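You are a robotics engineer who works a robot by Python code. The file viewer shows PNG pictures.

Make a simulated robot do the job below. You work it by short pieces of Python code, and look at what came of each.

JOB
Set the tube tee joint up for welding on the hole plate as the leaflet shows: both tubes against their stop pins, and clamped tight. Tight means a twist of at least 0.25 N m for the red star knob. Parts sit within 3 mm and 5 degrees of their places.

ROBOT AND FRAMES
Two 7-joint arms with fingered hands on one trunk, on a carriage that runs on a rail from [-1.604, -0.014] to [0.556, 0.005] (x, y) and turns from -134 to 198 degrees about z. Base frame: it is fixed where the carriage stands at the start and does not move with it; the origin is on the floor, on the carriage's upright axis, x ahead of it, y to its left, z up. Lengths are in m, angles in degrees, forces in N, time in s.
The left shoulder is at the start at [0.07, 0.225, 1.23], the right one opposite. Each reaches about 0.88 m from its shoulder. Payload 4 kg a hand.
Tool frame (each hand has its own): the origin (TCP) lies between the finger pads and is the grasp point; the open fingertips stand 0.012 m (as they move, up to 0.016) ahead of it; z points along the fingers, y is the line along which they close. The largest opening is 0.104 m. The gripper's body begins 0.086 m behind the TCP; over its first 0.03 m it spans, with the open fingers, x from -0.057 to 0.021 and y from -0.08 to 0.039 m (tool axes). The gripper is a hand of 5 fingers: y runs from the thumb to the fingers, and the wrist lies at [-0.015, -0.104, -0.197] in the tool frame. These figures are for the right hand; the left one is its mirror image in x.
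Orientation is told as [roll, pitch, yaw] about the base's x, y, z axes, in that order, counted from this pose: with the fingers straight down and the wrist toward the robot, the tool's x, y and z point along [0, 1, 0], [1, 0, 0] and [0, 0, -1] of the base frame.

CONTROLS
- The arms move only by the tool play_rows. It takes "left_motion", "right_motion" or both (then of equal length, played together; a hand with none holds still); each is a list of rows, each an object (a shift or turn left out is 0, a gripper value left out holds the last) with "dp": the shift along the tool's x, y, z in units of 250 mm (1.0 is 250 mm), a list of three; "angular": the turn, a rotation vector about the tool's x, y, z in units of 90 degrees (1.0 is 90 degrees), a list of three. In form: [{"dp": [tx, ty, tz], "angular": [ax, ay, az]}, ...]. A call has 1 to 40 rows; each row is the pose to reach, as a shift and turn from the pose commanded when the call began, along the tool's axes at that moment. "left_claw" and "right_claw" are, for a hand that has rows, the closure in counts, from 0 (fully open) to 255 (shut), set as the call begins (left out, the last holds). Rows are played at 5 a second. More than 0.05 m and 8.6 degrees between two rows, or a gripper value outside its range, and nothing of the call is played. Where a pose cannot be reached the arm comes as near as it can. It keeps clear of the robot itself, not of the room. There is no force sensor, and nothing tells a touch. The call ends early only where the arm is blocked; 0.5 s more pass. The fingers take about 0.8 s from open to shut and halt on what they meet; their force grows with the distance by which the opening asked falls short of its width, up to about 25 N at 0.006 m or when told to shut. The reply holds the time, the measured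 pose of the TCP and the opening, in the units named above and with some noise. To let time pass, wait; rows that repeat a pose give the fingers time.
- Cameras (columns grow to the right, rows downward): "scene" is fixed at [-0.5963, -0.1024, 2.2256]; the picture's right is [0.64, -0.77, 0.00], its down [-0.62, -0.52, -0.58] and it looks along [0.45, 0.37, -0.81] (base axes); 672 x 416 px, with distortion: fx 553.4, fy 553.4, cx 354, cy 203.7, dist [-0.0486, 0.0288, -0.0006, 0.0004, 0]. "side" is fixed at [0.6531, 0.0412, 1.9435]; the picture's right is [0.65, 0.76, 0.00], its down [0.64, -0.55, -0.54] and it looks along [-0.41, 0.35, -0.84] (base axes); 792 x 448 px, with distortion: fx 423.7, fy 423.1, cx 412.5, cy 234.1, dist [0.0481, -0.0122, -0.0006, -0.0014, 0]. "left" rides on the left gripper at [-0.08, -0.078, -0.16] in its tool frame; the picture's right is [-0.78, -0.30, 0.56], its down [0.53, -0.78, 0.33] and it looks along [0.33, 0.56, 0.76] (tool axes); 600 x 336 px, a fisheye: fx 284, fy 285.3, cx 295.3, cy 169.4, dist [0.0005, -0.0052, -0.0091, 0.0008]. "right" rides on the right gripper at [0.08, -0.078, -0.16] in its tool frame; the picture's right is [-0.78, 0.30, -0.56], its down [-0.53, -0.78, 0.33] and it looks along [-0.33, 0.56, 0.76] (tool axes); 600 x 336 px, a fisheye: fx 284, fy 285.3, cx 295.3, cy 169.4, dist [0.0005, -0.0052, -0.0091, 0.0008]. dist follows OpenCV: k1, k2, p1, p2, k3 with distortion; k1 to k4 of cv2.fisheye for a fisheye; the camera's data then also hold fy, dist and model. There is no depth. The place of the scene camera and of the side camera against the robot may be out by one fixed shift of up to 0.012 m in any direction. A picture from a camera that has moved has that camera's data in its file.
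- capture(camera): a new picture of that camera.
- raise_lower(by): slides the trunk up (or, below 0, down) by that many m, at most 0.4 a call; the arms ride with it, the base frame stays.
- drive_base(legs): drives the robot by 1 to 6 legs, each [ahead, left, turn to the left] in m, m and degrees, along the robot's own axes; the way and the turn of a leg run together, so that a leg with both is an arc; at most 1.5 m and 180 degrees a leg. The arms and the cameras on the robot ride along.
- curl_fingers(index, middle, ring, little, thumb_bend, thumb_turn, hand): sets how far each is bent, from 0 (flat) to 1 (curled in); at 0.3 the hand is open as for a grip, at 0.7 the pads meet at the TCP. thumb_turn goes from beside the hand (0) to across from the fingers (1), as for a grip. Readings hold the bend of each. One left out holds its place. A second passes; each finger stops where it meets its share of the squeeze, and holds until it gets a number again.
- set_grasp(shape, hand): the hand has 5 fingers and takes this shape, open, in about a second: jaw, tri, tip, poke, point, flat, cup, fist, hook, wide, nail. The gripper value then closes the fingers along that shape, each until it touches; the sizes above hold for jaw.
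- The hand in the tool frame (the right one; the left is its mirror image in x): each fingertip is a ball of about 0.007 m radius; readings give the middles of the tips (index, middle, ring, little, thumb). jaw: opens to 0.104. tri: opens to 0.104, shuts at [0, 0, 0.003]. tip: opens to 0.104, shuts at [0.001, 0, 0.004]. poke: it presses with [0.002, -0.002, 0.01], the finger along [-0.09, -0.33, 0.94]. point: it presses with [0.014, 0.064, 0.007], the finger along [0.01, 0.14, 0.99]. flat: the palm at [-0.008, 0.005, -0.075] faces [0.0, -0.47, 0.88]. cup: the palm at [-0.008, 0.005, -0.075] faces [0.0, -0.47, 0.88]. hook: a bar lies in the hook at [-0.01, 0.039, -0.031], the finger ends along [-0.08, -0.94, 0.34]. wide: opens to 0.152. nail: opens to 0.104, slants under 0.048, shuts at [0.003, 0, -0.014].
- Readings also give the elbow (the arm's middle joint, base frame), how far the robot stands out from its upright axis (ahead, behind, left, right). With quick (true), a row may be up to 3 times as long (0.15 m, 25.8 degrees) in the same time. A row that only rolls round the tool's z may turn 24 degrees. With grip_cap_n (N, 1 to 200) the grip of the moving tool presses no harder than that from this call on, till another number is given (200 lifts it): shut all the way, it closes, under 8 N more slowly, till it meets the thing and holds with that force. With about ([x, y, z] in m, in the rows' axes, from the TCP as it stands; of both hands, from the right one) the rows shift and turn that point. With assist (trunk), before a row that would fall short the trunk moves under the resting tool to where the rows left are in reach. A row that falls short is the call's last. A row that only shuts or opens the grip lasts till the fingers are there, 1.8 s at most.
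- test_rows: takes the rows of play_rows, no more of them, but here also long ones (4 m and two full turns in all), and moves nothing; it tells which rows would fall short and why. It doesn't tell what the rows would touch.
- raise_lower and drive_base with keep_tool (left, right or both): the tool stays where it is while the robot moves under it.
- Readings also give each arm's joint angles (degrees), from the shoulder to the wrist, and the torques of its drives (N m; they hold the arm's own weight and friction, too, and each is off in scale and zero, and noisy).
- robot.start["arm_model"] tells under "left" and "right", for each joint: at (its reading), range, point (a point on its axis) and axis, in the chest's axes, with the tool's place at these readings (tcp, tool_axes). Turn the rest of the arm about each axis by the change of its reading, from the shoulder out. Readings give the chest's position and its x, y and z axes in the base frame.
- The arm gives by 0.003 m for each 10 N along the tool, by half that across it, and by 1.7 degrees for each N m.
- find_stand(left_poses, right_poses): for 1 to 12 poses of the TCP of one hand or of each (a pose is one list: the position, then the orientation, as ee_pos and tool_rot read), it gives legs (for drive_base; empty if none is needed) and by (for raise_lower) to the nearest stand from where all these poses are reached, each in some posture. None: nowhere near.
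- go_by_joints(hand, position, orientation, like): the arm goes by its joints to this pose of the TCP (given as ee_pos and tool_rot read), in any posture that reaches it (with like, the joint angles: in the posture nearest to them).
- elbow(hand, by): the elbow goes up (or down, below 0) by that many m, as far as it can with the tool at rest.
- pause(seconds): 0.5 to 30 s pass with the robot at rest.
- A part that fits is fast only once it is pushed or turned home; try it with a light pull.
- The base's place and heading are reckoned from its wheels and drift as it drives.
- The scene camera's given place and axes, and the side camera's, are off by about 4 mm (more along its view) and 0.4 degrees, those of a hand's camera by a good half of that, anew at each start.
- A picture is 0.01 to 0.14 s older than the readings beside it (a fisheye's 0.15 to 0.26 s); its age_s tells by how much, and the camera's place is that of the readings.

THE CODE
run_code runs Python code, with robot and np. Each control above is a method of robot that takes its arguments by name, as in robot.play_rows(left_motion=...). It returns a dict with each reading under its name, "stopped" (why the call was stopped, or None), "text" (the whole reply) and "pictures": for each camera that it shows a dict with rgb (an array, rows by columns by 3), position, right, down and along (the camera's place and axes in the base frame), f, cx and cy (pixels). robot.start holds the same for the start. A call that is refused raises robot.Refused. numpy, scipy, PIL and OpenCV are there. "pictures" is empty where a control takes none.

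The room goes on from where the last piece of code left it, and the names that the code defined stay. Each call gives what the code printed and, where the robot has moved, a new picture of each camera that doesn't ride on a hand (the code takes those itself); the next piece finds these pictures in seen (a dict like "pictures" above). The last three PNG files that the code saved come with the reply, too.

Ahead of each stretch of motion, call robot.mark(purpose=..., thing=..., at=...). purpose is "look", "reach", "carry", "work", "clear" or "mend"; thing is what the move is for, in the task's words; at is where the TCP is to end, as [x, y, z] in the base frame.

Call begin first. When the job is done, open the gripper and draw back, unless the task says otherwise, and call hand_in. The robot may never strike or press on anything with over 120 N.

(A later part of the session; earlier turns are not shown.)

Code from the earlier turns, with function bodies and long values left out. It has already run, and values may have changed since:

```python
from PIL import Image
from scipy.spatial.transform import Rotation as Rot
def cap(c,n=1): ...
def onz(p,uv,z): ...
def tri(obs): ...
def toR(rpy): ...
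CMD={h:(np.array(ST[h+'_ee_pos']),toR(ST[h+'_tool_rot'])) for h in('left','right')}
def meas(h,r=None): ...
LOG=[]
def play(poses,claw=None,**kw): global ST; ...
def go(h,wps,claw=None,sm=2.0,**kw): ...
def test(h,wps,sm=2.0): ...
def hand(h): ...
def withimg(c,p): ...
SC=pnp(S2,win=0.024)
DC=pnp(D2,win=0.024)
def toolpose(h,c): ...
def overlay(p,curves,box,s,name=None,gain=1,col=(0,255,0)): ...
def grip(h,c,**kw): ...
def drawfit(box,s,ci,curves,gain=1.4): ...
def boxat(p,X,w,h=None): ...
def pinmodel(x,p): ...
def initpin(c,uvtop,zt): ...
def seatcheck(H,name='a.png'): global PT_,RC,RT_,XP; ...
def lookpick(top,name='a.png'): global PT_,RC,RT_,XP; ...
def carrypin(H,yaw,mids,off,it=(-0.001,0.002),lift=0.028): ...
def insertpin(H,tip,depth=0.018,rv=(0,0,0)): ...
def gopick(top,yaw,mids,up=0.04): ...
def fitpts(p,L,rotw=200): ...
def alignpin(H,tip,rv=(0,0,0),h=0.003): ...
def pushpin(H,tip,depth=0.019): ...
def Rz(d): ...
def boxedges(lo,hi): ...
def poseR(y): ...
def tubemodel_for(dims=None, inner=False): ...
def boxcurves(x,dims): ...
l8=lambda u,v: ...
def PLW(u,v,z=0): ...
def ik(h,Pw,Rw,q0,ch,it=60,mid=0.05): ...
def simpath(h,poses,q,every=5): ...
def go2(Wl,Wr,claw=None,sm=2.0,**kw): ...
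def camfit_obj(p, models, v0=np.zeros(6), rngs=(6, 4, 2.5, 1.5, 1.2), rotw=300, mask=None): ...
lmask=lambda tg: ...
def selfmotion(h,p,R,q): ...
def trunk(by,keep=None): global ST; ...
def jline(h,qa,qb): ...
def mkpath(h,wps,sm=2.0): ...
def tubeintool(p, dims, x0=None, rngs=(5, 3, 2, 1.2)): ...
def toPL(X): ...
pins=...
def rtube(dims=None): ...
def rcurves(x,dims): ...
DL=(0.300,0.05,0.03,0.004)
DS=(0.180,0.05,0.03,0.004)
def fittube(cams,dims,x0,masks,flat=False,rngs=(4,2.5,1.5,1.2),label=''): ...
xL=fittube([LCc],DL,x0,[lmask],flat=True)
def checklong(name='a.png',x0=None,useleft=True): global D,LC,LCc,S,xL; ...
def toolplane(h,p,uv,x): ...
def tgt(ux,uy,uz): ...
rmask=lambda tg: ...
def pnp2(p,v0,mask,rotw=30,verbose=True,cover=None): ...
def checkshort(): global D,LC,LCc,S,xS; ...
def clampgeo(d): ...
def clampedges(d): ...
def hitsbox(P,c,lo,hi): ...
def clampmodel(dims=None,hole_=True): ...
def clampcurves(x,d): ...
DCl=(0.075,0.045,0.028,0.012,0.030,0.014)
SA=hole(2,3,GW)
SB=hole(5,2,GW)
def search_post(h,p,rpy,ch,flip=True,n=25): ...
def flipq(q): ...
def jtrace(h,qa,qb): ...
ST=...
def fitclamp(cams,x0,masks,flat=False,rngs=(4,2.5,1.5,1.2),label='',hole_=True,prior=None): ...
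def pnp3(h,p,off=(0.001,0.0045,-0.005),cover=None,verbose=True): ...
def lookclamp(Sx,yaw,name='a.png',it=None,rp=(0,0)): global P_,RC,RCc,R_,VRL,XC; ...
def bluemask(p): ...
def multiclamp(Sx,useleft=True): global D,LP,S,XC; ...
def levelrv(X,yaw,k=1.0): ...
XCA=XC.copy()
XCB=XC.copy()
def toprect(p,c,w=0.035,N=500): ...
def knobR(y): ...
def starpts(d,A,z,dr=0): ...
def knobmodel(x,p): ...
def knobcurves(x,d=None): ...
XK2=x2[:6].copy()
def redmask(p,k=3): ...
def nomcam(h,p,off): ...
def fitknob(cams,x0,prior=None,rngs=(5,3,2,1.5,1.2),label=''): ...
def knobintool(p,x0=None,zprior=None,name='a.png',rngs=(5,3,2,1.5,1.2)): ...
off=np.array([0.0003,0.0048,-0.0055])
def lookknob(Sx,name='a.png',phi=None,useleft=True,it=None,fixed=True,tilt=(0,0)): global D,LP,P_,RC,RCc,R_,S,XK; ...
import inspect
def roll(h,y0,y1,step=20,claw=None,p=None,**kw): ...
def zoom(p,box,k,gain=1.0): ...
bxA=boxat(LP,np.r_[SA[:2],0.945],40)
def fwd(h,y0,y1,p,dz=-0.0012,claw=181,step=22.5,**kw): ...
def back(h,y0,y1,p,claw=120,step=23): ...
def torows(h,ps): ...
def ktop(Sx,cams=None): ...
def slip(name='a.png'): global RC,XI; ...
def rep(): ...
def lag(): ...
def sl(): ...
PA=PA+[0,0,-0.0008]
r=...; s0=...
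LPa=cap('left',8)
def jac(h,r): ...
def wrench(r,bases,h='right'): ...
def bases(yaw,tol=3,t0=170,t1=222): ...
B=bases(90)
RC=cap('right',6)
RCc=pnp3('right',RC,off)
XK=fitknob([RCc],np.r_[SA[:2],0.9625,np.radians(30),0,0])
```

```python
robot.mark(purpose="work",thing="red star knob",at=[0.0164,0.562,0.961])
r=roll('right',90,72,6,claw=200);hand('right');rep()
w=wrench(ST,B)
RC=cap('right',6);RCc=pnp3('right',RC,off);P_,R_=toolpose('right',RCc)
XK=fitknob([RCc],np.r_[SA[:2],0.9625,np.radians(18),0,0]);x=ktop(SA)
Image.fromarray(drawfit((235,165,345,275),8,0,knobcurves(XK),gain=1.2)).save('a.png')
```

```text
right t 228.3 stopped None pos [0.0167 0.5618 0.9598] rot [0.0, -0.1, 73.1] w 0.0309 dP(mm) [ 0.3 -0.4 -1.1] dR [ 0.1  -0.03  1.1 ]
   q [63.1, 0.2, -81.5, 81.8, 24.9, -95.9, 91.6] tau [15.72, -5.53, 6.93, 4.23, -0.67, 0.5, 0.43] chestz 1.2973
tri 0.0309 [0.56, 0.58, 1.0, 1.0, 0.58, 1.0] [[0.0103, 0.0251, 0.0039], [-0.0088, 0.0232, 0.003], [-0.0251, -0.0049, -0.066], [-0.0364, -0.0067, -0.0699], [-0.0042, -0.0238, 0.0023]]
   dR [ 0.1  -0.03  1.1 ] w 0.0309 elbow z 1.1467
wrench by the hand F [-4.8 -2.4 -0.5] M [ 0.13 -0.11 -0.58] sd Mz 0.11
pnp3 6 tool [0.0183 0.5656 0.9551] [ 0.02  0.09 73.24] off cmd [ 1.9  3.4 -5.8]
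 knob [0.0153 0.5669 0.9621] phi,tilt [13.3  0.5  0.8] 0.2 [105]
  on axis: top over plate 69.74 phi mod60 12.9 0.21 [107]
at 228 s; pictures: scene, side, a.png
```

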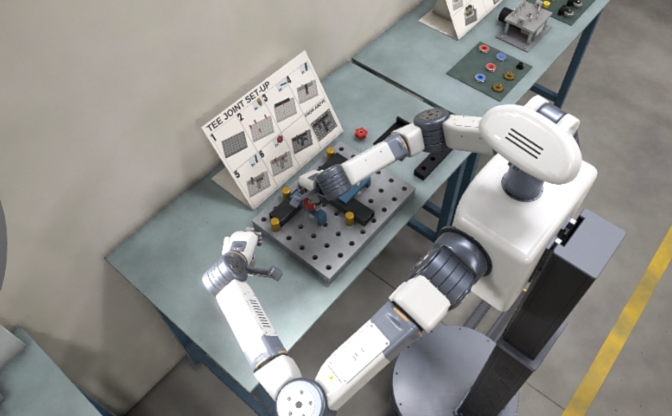

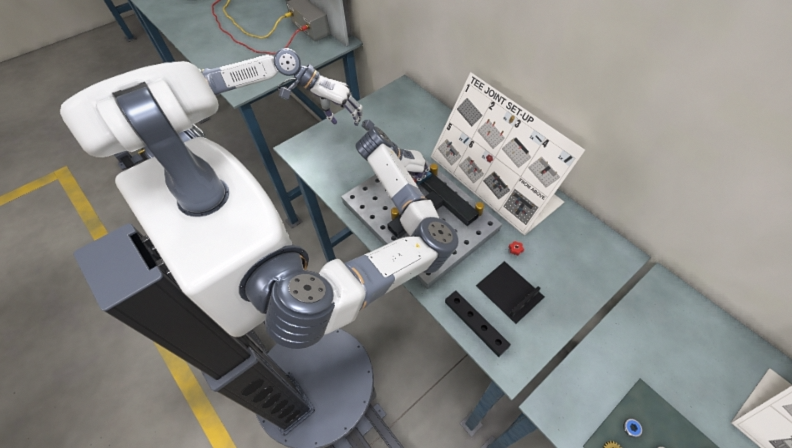

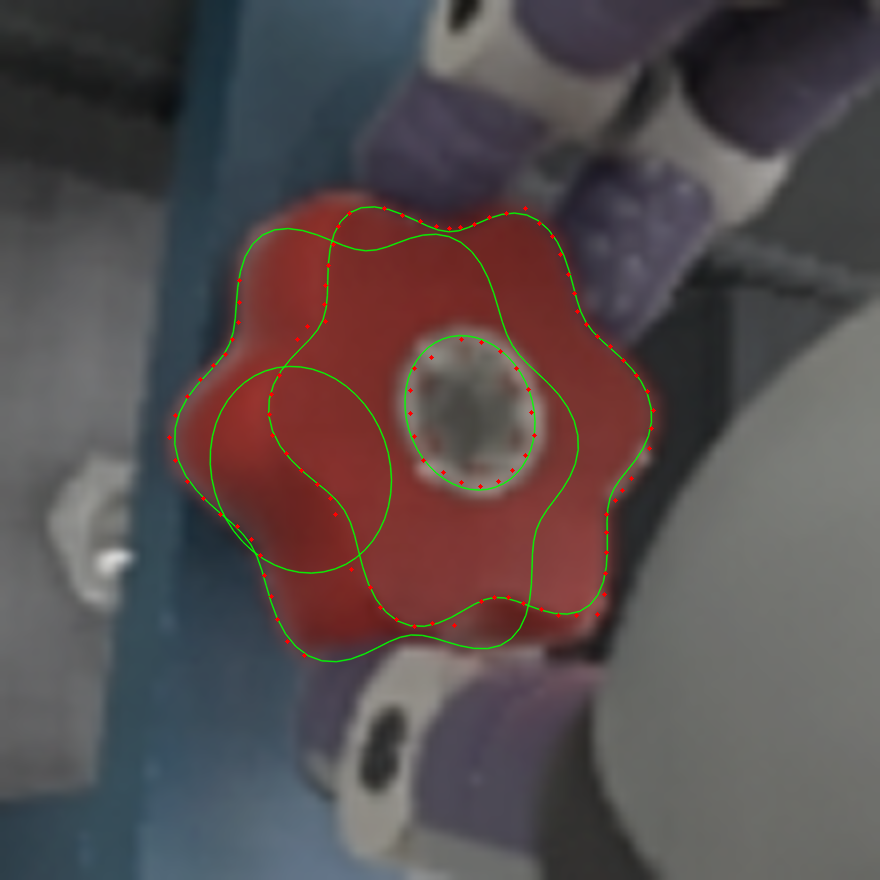

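```python
S=withimg(SC,cap('scene',6));D=withimg(DC,cap('side',6))
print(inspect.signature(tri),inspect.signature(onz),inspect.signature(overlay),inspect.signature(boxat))
Image.fromarray(zoom(S,(280,40,420,180),6)).save('a.png');Image.fromarray(zoom(D,(470,130,610,270),6)).save('b.png')
print(XK2, PLW(0,0,0),PLW(0.4,0.35,0))
for yaw in (117.4,177.4):
    W=[(CMD['right'][0]+[0,0,0.05],[0,0,72],0.025),([0.30,0.64,1.01],[0,0,yaw]),([0.367,0.668,0.94],[0,0,yaw]),([0.367,0.668,0.884],None,0.02)]
    test('right',W)
```

```text
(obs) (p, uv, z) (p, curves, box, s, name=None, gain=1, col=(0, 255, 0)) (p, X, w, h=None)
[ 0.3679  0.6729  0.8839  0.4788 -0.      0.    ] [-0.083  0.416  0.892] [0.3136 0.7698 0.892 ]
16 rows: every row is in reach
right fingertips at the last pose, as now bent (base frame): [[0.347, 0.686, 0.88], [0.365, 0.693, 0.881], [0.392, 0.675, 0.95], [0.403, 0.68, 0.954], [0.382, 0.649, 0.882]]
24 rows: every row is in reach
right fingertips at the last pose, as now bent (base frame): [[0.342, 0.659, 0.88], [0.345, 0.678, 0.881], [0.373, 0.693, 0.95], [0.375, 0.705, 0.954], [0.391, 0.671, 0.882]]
at 228 s; pictures: scene, side, a.png, b.png
```

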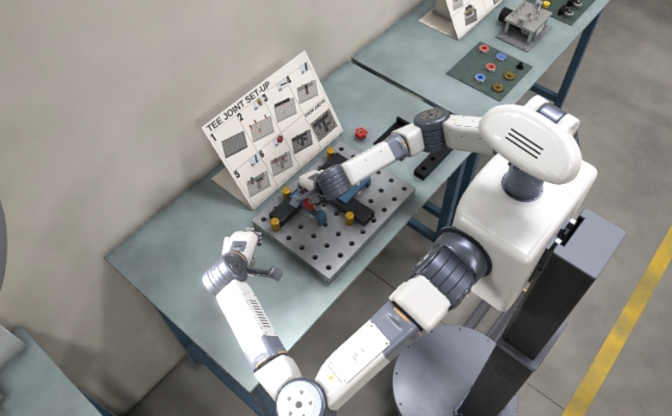

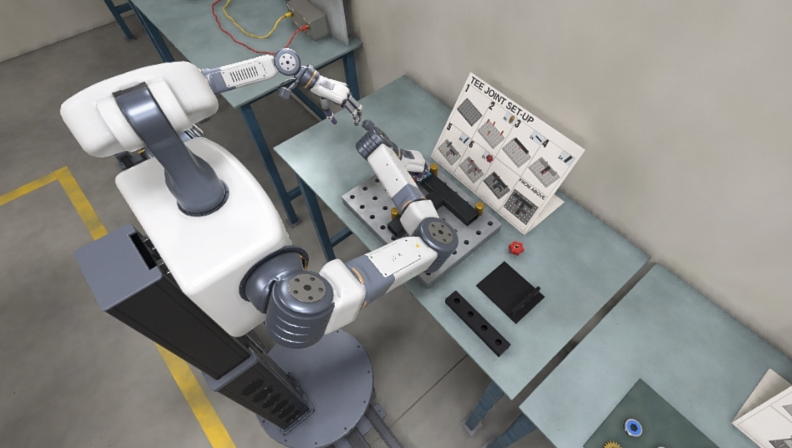

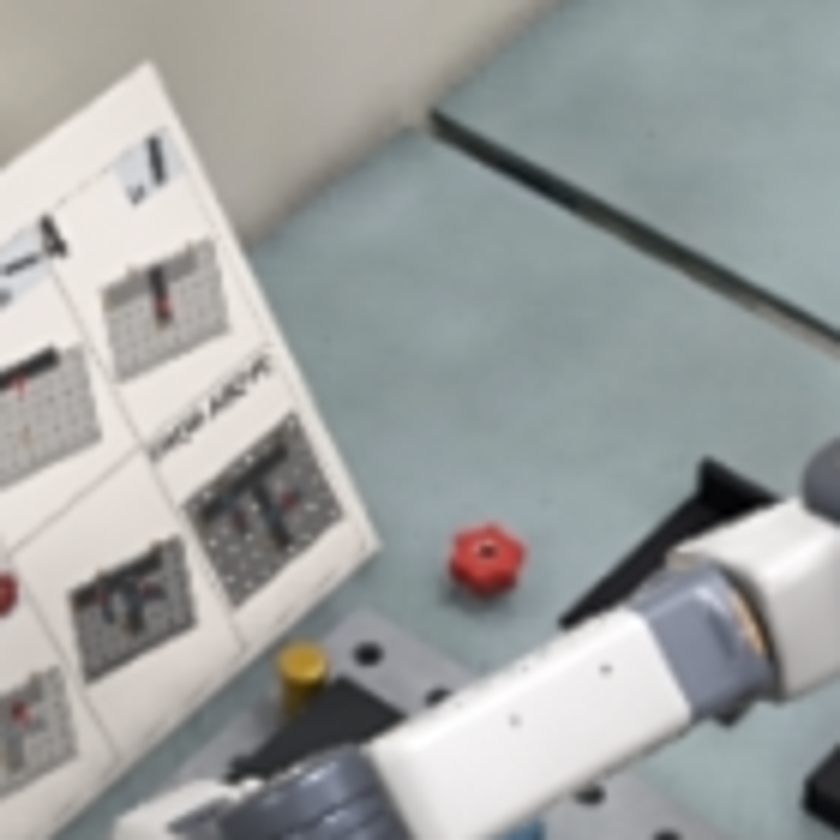

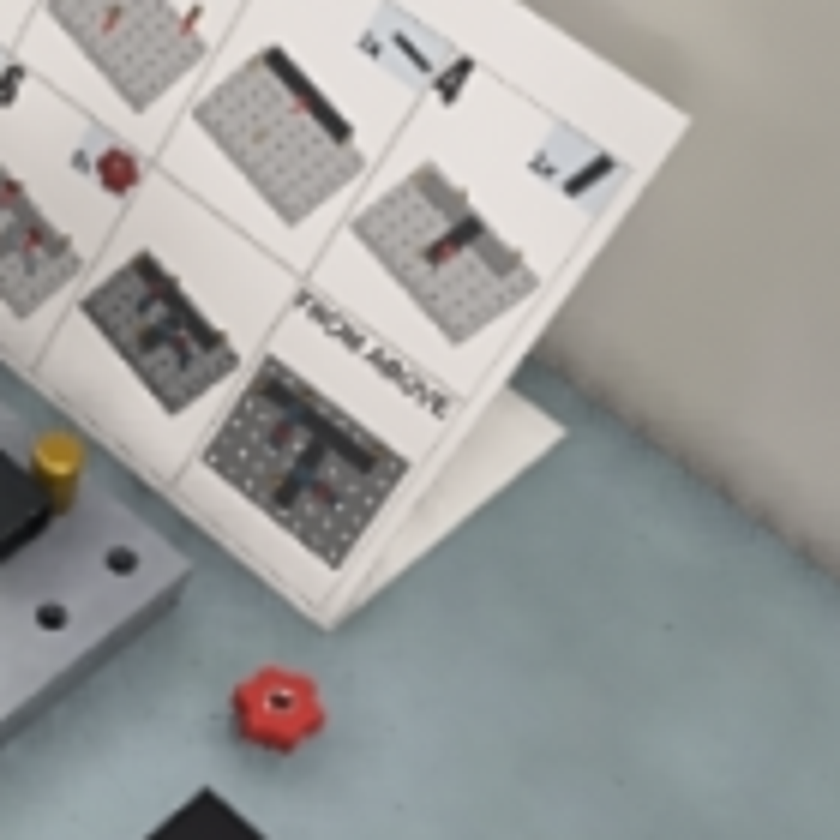

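```python
def S2(u,v): return (280+u/6-0.5,40+v/6-0.5)
def D2(u,v): return (470+u/6-0.5,130+v/6-0.5)
print('leaflet bottom',tri([(S,S2(380,546)),(D,D2(330,630))]))
print('leaflet top',tri([(S,S2(148,62)),(D,D2(690,120))]))
print('plate corner',onz(D,D2(192,567),0.892),onz(S,S2(360,608),0.892))
print('black part corner',onz(D,D2(206,790),0.862),onz(S,S2(562,622),0.862))
```

```text
leaflet bottom (array([0.3498, 0.7357, 0.861 ]), [array([-0.2, -0.2]), array([-0.2,  0.2])])
leaflet top (array([0.3475, 0.8839, 1.1218]), [array([0.1, 0.1]), array([ 0.1, -0.1])])
plate corner [0.2893 0.6931 0.892 ] [0.2868 0.6944 0.892 ]
black part corner [0.3722 0.6217 0.862 ] [0.3701 0.6207 0.862 ]
at 228 s; pictures: none, as the robot has not moved
```

```python
robot.mark(purpose="clear",thing="red star knob",at=[0.0164,0.562,1.005])
p=CMD['right'][0].copy()
r=play({'right':[(p,toR([0,0,72.5])),(p+[0,0,0.004],toR([0,0,73])),(p+[0,0,0.02],toR([0,0,73])),(p+[0.004,0,0.042],toR([0,0,75]))]},{'right':132})
K2=XK2[:3].copy();off=np.array([0.0,0.0048,-0.005])
tgt=K2-off+[0,0,-0.006]
robot.mark(purpose="reach",thing="red star knob",at=tgt.round(4).tolist())
r=go('right',[([0.12,0.59,1.015],[0,0,90]),([0.335,0.655,1.0],[0,0,117.4]),(tgt+[0,0,0.085],None),(tgt+[0,0,0.035],None,0.03)])
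RC=cap('right',6);RCc=pnp3('right',RC,off);P_,R_=toolpose('right',RCc)
XK=fitknob([RCc],XK2,label='hand');print('in tool',R_.T@(XK[:3]-P_))
Image.fromarray(drawfit(boxat(RCc,XK[:3],55),8,0,knobcurves(XK),gain=1.2)).save('a.png')
Image.fromarray(RC['rgb']).save('b.png')
```

```text
right t 230.3 stopped None pos [0.021  0.5611 1.0036] rot [0.1, 0.0, 74.8] w 0.0507 dP(mm) [ 0.6 -1.1  0.7] dR [ 0.03  0.1  -0.2 ]
   q [66.3, 1.6, -79.2, 85.9, 27.9, -98.8, 89.3] tau [15.52, -2.43, 6.27, 3.71, -0.73, 0.22, -0.13] chestz 1.3004
right t 233.2 stopped None pos [0.3681 0.6684 0.9194] rot [0.0, 0.2, 117.2] w 0.0506 dP(mm) [0.2 0.3 1.5] dR [-0.18 -0.09 -0.2 ]
   q [61.4, 44.4, -74.3, 72.8, 72.7, -42.7, -0.8] tau [15.12, 4.01, 7.4, 2.84, 0.04, 1.0, -0.08] chestz 1.2984
pnp3 6 tool [0.3675 0.6736 0.9169] [  0.21   0.54 117.23] off cmd [-0.5  5.5 -1. ]
hand knob [0.3678 0.6723 0.8853] phi,tilt [27.7  0.5  0. ] 0.19 [112]
in tool [ 0.0002 -0.0011  0.0315]
at 233 s; pictures: scene, side, a.png, b.png
```

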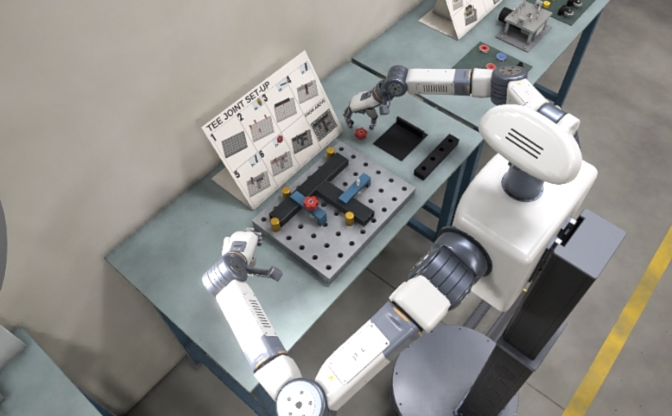

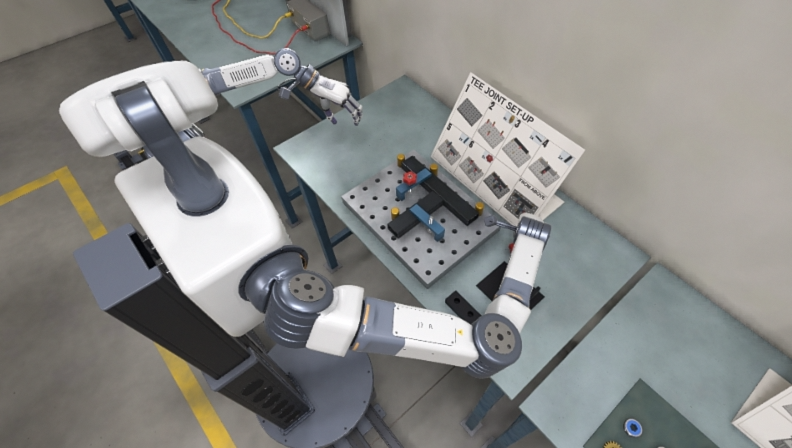

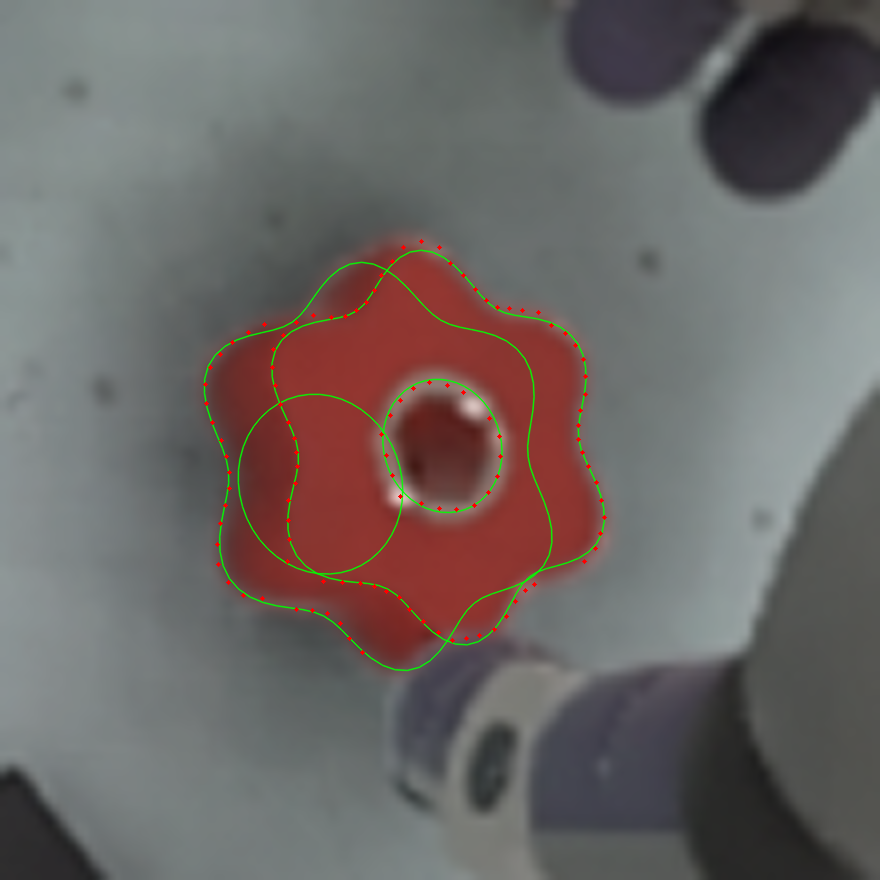

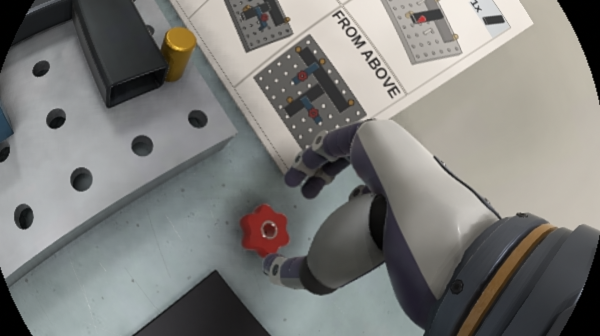

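```python
S=withimg(SC,cap('scene',8));D=withimg(DC,cap('side',8));LPn=pnp3('left',cap('left',6),np.array([-0.001,0.002,-0.005]))
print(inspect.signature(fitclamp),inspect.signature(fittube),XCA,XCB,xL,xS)
cur=clampcurves(XCA,DCl)+clampcurves(XCB,DCl)+rcurves(xL,DL)+rcurves(xS,DS)+pins
overlay(D,cur,(360,140,500,260),8,'a.png');overlay(LPn,cur,(300,0,500,180),6,'b.png')
robot.mark(purpose="reach",thing="red star knob",at=tgt.round(4).tolist())
tgt2=tgt+[0.0003,-0.001,-0.0008]
r=go('right',[(tgt2+[0,0,0.012],None,0.015),(tgt2,None,0.008)],claw=140,sm=1)
r=grip('right',181)
slip('c.png')
```

```text
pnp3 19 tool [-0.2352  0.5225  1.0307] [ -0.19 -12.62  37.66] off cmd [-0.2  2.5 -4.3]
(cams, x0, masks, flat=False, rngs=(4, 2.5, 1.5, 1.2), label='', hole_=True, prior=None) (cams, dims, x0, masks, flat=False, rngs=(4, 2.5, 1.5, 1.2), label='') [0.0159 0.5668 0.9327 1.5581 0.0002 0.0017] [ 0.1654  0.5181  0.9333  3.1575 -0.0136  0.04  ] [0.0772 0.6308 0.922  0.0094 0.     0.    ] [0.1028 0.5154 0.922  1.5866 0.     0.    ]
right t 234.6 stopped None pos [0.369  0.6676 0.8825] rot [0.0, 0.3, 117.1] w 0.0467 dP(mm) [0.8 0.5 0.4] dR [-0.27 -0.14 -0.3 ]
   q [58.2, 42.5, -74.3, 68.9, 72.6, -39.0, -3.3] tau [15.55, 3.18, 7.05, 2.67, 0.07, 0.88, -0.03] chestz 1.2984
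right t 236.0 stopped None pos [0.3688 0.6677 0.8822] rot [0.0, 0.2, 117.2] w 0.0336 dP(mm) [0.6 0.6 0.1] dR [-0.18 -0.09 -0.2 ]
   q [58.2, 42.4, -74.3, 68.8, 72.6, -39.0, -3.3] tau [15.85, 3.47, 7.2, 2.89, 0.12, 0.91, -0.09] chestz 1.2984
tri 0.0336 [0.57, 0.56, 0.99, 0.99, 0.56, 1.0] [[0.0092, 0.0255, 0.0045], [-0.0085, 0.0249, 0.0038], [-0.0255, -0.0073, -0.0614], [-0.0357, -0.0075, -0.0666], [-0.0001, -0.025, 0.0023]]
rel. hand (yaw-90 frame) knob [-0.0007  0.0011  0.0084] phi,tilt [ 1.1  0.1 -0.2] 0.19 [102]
at 236 s; pictures: scene, side, a.png, b.png, c.png
```

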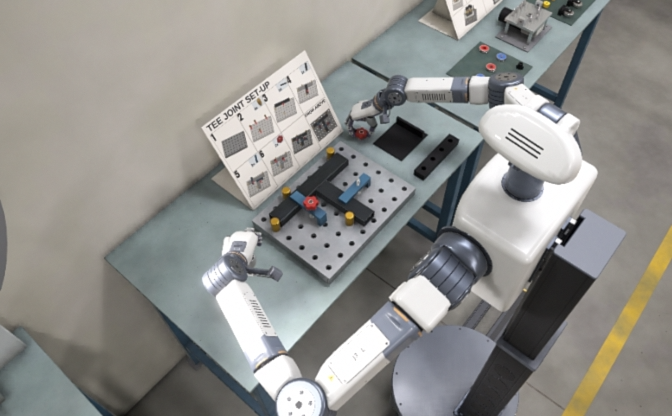

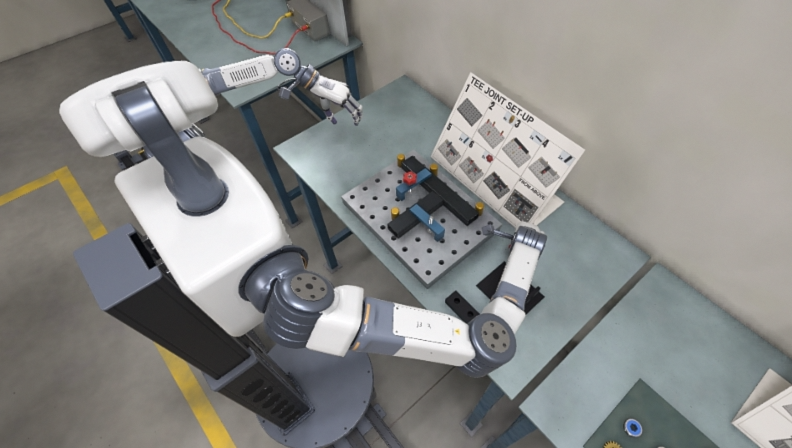

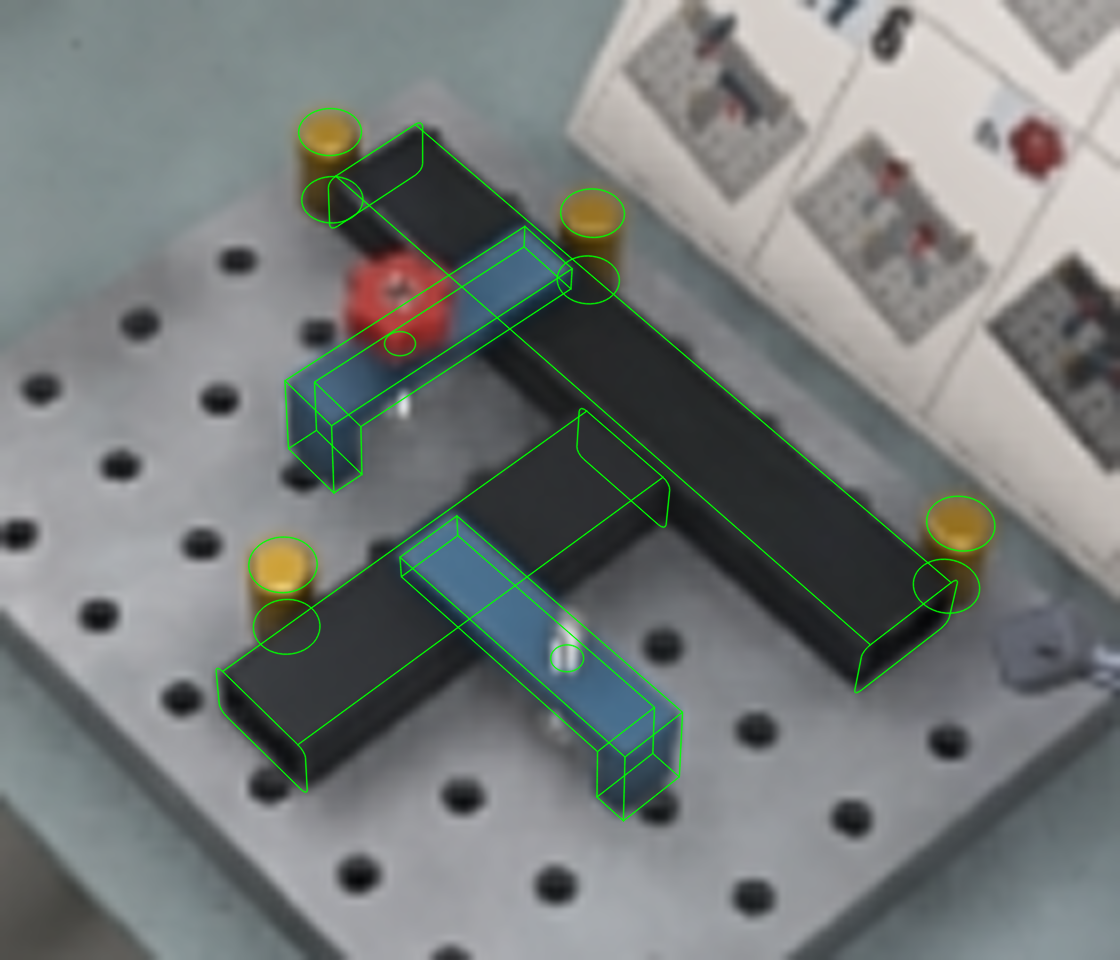

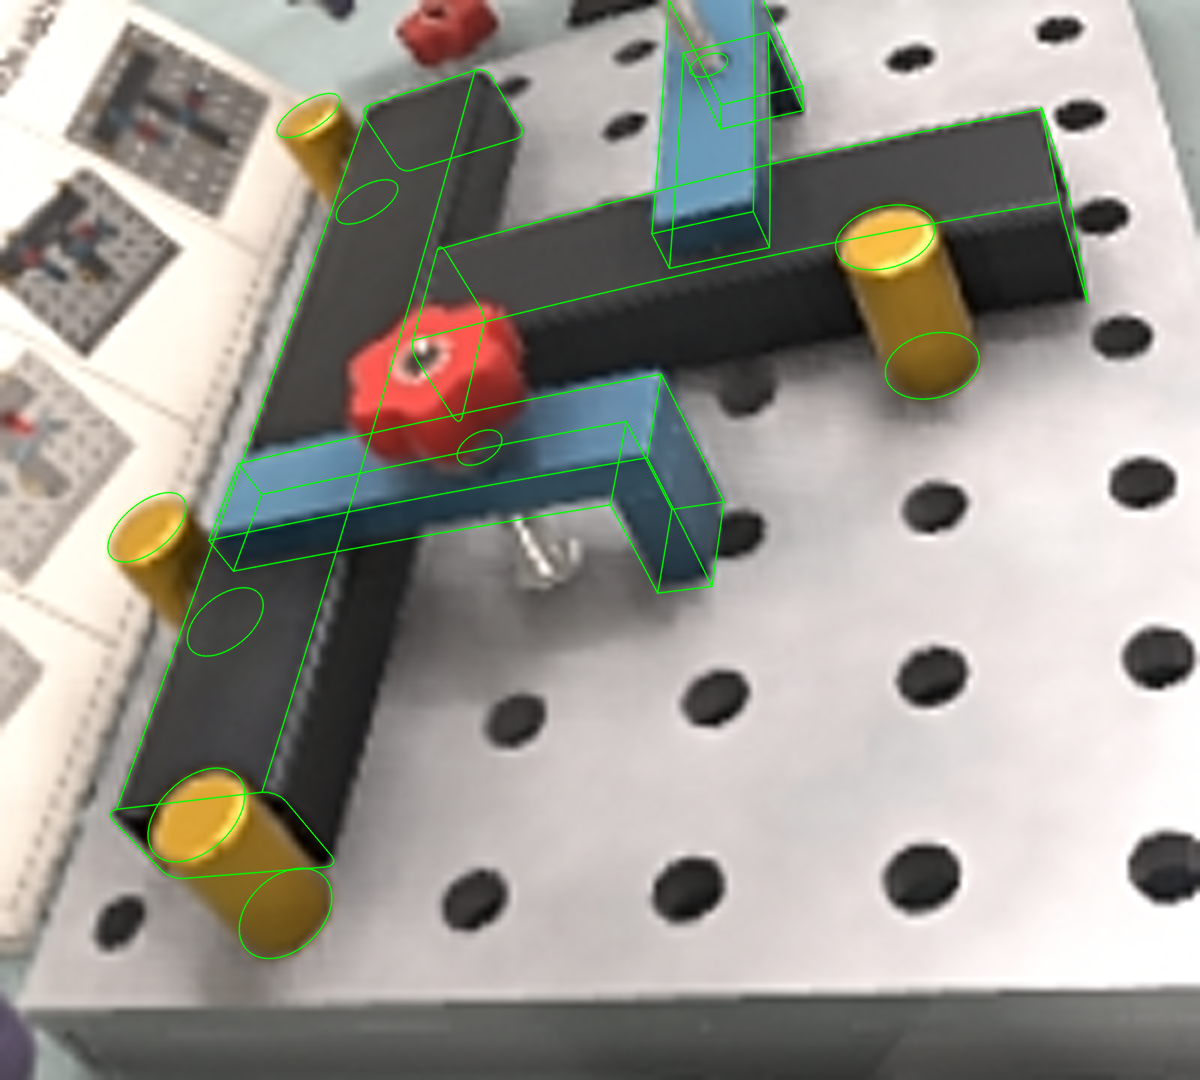

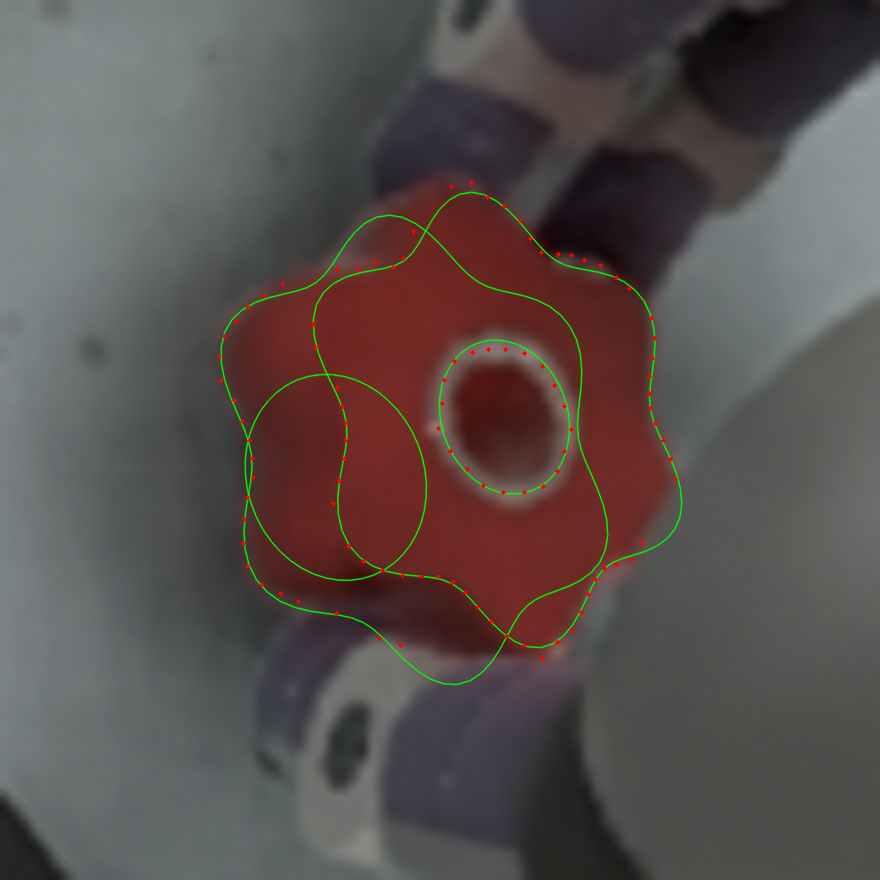

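```python
p=CMD['right'][0].copy();PBh=np.r_[SB[:2],0.9885]-off
def Wc(y): return [(p+[0,0,0.03],None,0.015),(p+[-0.01,-0.02,0.11],[0,0,128]),([0.23,0.55,1.03],[0,0,y-25]),(PBh+[0,0,0.022],[0,0,y]),(PBh,None,0.012)]
for y in (210,225,240):
    ps=mkpath('right',Wc(y));n=len(ps)
    print(y,n,robot.test_rows(right_motion=torows('right',ps))['text'].split('\n')[0])
    pb=PBh+[0,0,-0.028]
    ps2=ps[1::2]+[ps[-1],(pb,toR([0,0,y]))];m=len(ps2)
    ps2+=[(pb,toR([0,0,yy])) for yy in np.arange(y-15,-46,-15)]
    print('   stroke rows from',m+1,'=',y-15,robot.test_rows(right_motion=torows('right',ps2))['text'].split('\n')[0])
```

```text
210 19 every row is in reach
   stroke rows from 12 = 195 right hand would fall short: row 27, 28 (row 27: joint 6, 7 at its end (1 is at the shoulder); short by 0.002 m and 18.0 degrees; another posture of the arm reaches the last pose; with assist the robot looks for a place from which the rows are in reach)
225 21 every row is in reach
   stroke rows from 13 = 210 right hand would fall short: row 29, 30 (row 29: joint 6, 7 at its end (1 is at the shoulder); short by 0.002 m and 18.0 degrees; another posture of the arm reaches the last pose; with assist the robot looks for a place from which the rows are in reach)
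240 23 every row is in reach
   stroke rows from 14 = 225 right hand would fall short: row 31, 32 (row 31: joint 6, 7 at its end (1 is at the shoulder); short by 0.003 m and 18.0 degrees; another posture of the arm reaches the last pose; with assist the robot looks for a place from which the rows are in reach)
at 236 s; pictures: scene, side
```

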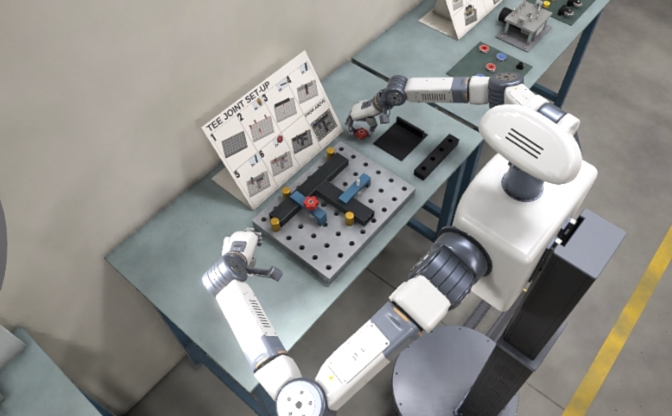

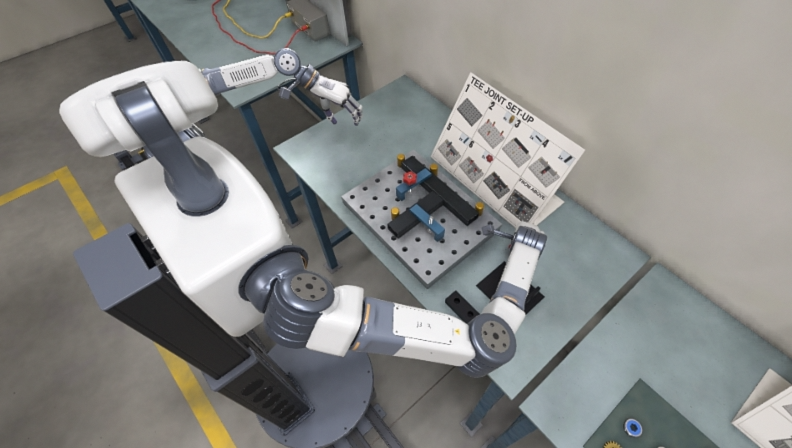

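```python
robot.mark(purpose="carry",thing="red star knob",at=PBh.round(4).tolist())
r=go('right',Wc(240));hand('right')
ITK=np.array([0.0007,0.0011,-0.0084]);PHI=1.0
b=lookknob(SB,'a.png',useleft=False)
Image.fromarray(RC['rgb']).resize((1200,672),Image.BICUBIC).save('b.png')
```

```text
right t 240.9 stopped None pos [0.1667 0.5135 0.9931] rot [0.1, -0.1, -120.2] w 0.0342 dP(mm) [ 0.7 -0.1 -0.4] dR [-0.14 -0.04 -0.2 ]
   q [70.9, 19.6, -75.8, 68.8, 106.9, -98.5, -100.7] tau [17.5, -0.31, 7.14, 3.08, 0.79, 0.01, -0.11] chestz 1.2974
tri 0.0342 [0.57, 0.56, 1.0, 1.0, 0.56, 1.0] [[0.008, 0.024, 0.0041], [-0.0085, 0.0249, 0.0038], [-0.0251, -0.004, -0.0658], [-0.0372, -0.0043, -0.0711], [-0.0001, -0.025, 0.0023]]
pnp3 11 tool [0.1665 0.5178 0.99  ] [   0.17    0.17 -120.09] off cmd [ 0.5  4.2 -3.5]
hand knob [0.1668 0.5172 0.9981] phi,tilt [-209.3    0.9    0.4] 0.21 [95]
multi knob [0.166  0.5169 0.9968] phi,tilt [-208.6   -0.3    0.6] 0.24 [91, 6, 21]
in tool [-0.      0.001  -0.0068] hub bottom - stud top mm [-0.4 -1.6  9.3] top over plate 104.8
at 241 s; pictures: scene, side, a.png, b.png
```

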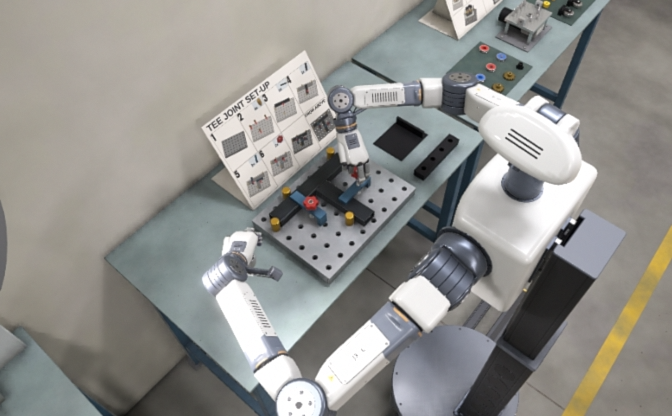

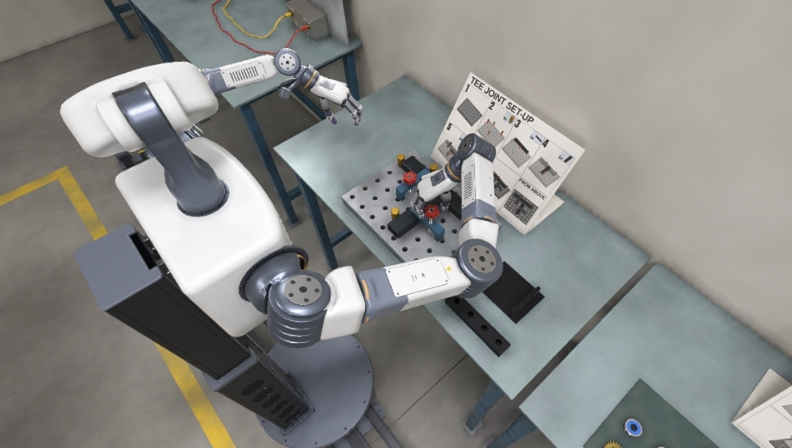

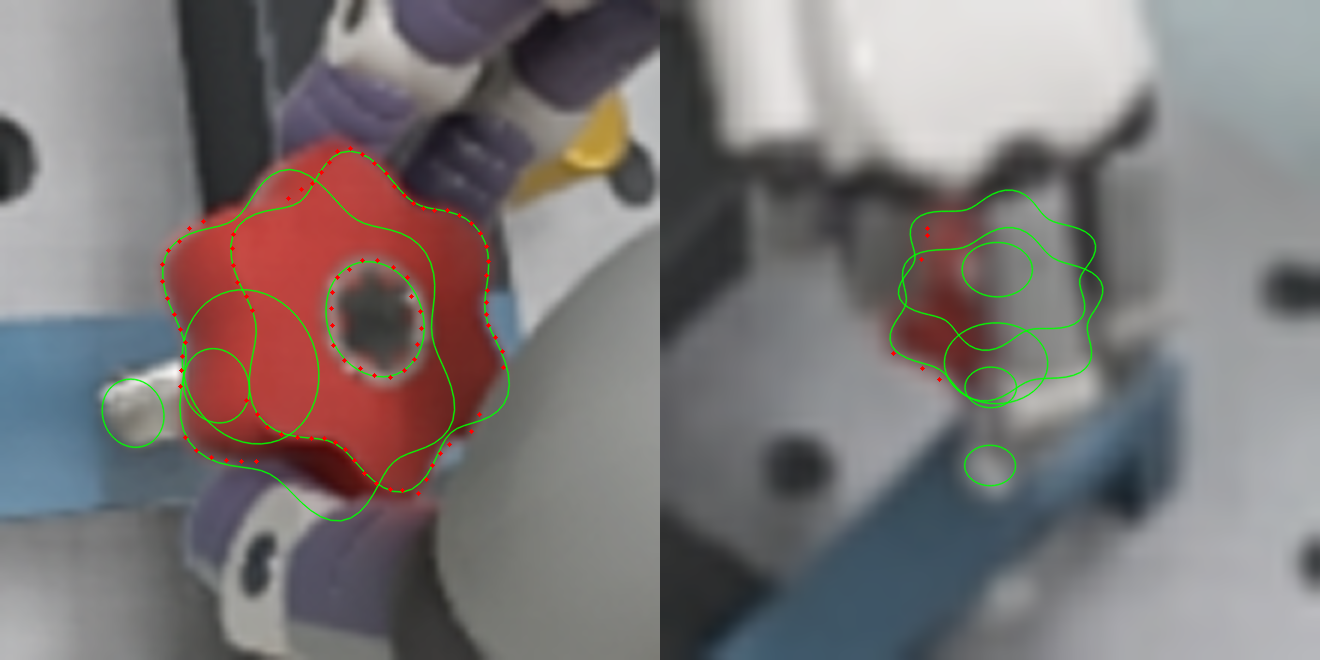

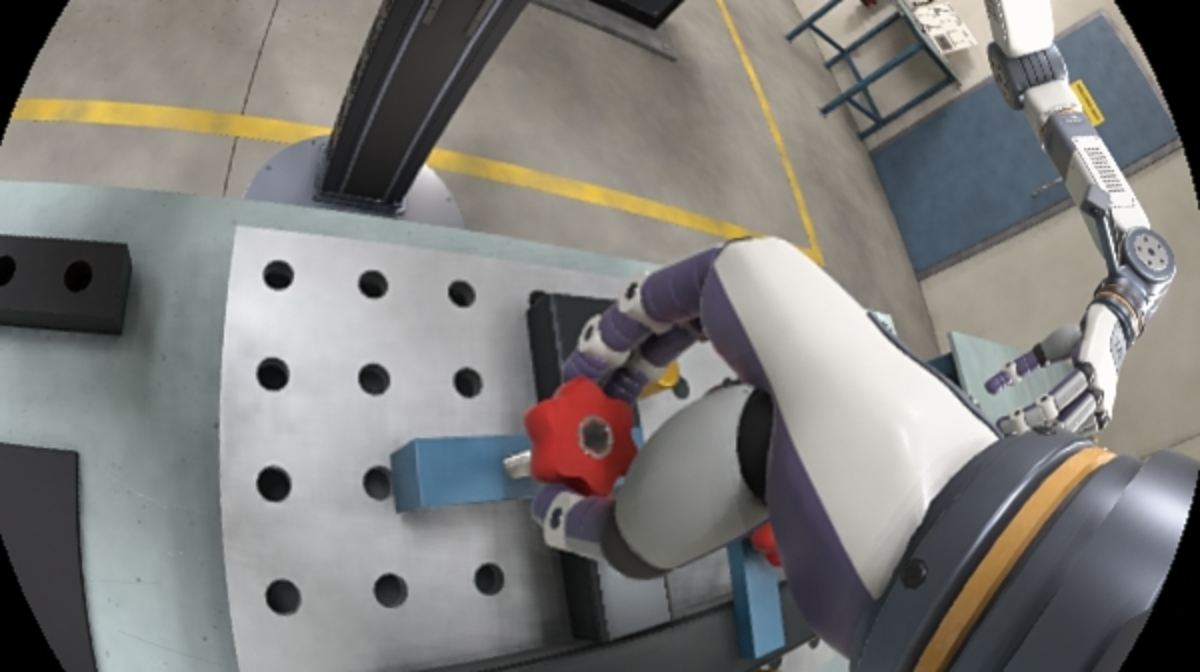

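```python
PB=CMD['right'][0]+[-0.0001,0.0012,-0.0125]
robot.mark(purpose="carry",thing="red star knob",at=PB.round(4).tolist())
r=go('right',[(PB+[0,0,0.007],None,0.004),(PB,None,0.003)],sm=0)
b=lookknob(SB,'a.png',useleft=False)
```

```text
right t 242.2 stopped None pos [0.1677 0.5132 0.9826] rot [0.1, -0.1, -120.2] w 0.0342 dP(mm) [ 1.8 -1.6  1.6] dR [-0.14 -0.04 -0.2 ]
   q [69.9, 19.3, -76.1, 68.0, 106.1, -97.8, -101.7] tau [16.89, -0.33, 6.61, 3.37, 0.77, -0.01, -0.07] chestz 1.2974
pnp3 10 tool [0.1659 0.5184 0.9757] [   0.2     0.14 -120.09] off cmd [-0.   3.6 -5.3]
hand knob [0.1664 0.5179 0.9841] phi,tilt [-209.2    0.9    0.3] 0.19 [93]
multi knob [0.1661 0.5178 0.9836] phi,tilt [-209.     0.6    0.4] 0.2 [92, 7, 20]
in tool [ 0.0005  0.0004 -0.0079] hub bottom - stud top mm [-0.1 -0.3 -3.9] top over plate 91.6
at 242 s; pictures: scene, side, a.png
```

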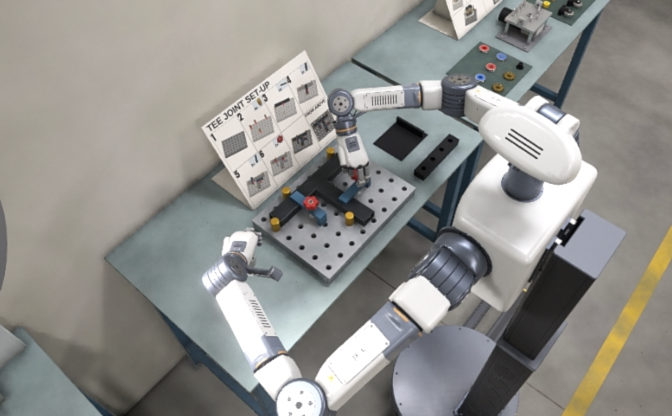

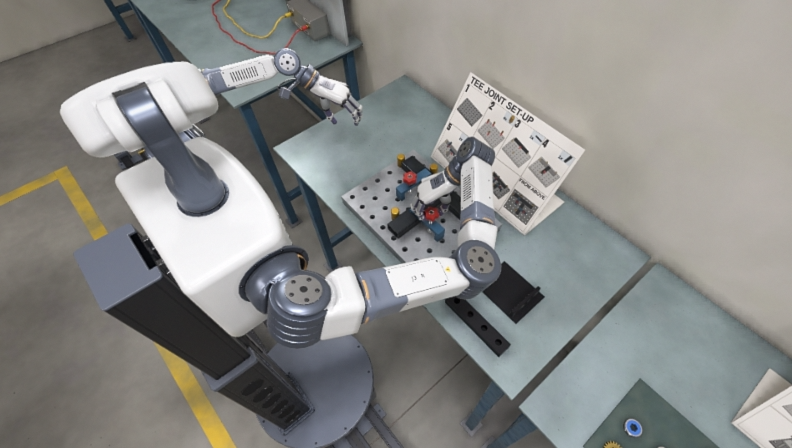

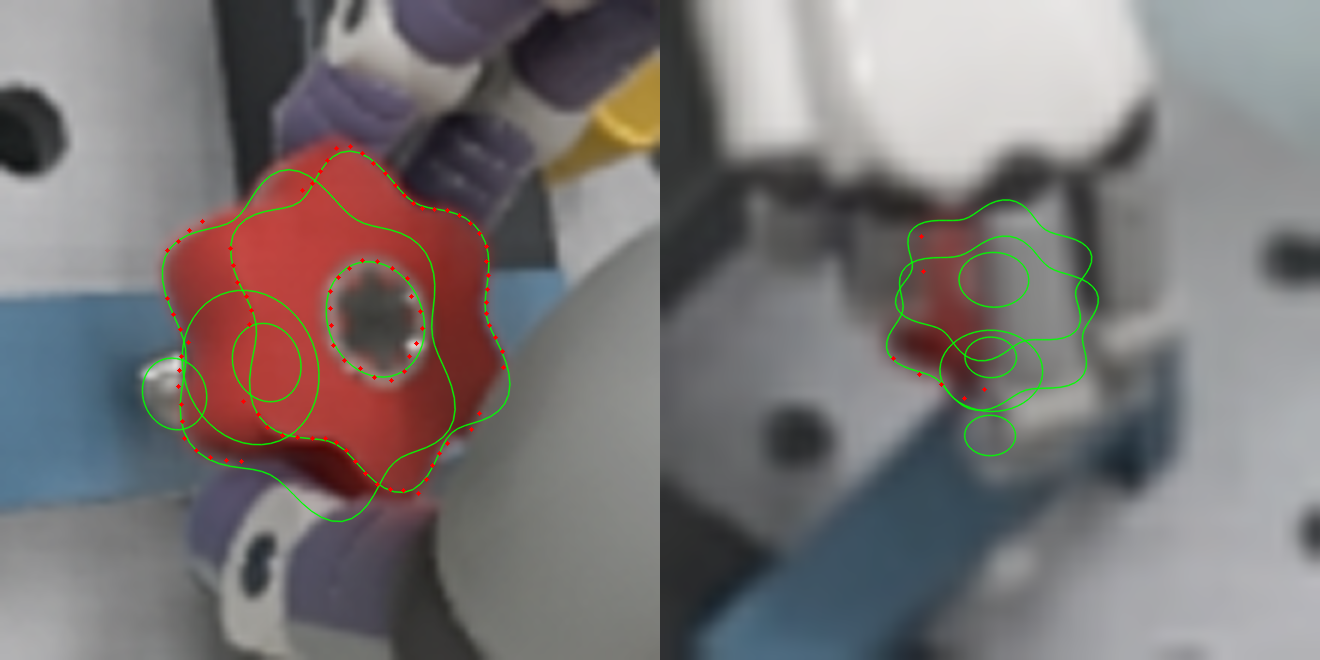

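```python
robot.mark(purpose="carry",thing="red star knob",at=(PB+[0,0,-0.018]).round(4).tolist())
r=go('right',[(PB+[0,0,-0.005],None,0.0025)],sm=0)
dz=(meas('right')[0]-CMD['right'][0])[2]
if dz<0.003:
    r=go('right',[(PB+[0,0,-0.0185],None,0.0035)],sm=0)
b=lookknob(SB,'a.png',useleft=False);x=ktop(SB)
```

```text
right t 243.1 stopped None pos [0.166  0.5151 0.9764] rot [0.1, -0.1, -120.2] w 0.0342 dP(mm) [0.1 0.3 0.4] dR [-0.14 -0.04 -0.2 ]
   q [69.6, 19.0, -76.2, 67.4, 105.8, -97.6, -102.2] tau [16.78, -0.52, 7.09, 3.26, 0.68, -0.03, -0.14] chestz 1.2974
right t 244.4 stopped None pos [0.1673 0.5157 0.9656] rot [-0.1, 0.0, -120.1] w 0.0342 dP(mm) [1.4 0.9 3.1] dR [ 0.05  0.09 -0.1 ]
   q [68.6, 18.7, -76.3, 66.5, 104.9, -96.9, -103.2] tau [15.34, -0.04, 4.71, 2.65, 0.17, 0.54, -0.2] chestz 1.2982
pnp3 10 tool [0.1655 0.5189 0.9599] [  -0.09    0.23 -120.16] off cmd [-0.4  4.1 -2.6]
hand knob [0.1677 0.5186 0.9703] phi,tilt [-210.1    2.2    0.4] 0.23 [99]
multi knob [0.1665 0.5182 0.9685] phi,tilt [-209.9    1.     1.2] 0.29 [100, 6, 21]
in tool [ 0.0012  0.0001 -0.0086] hub bottom - stud top mm [ -0.1   0.3 -19. ] top over plate 76.5
  on axis: top over plate 76.16 phi mod60 30.9 0.33 [97]
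at 244 s; pictures: scene, side, a.png
```

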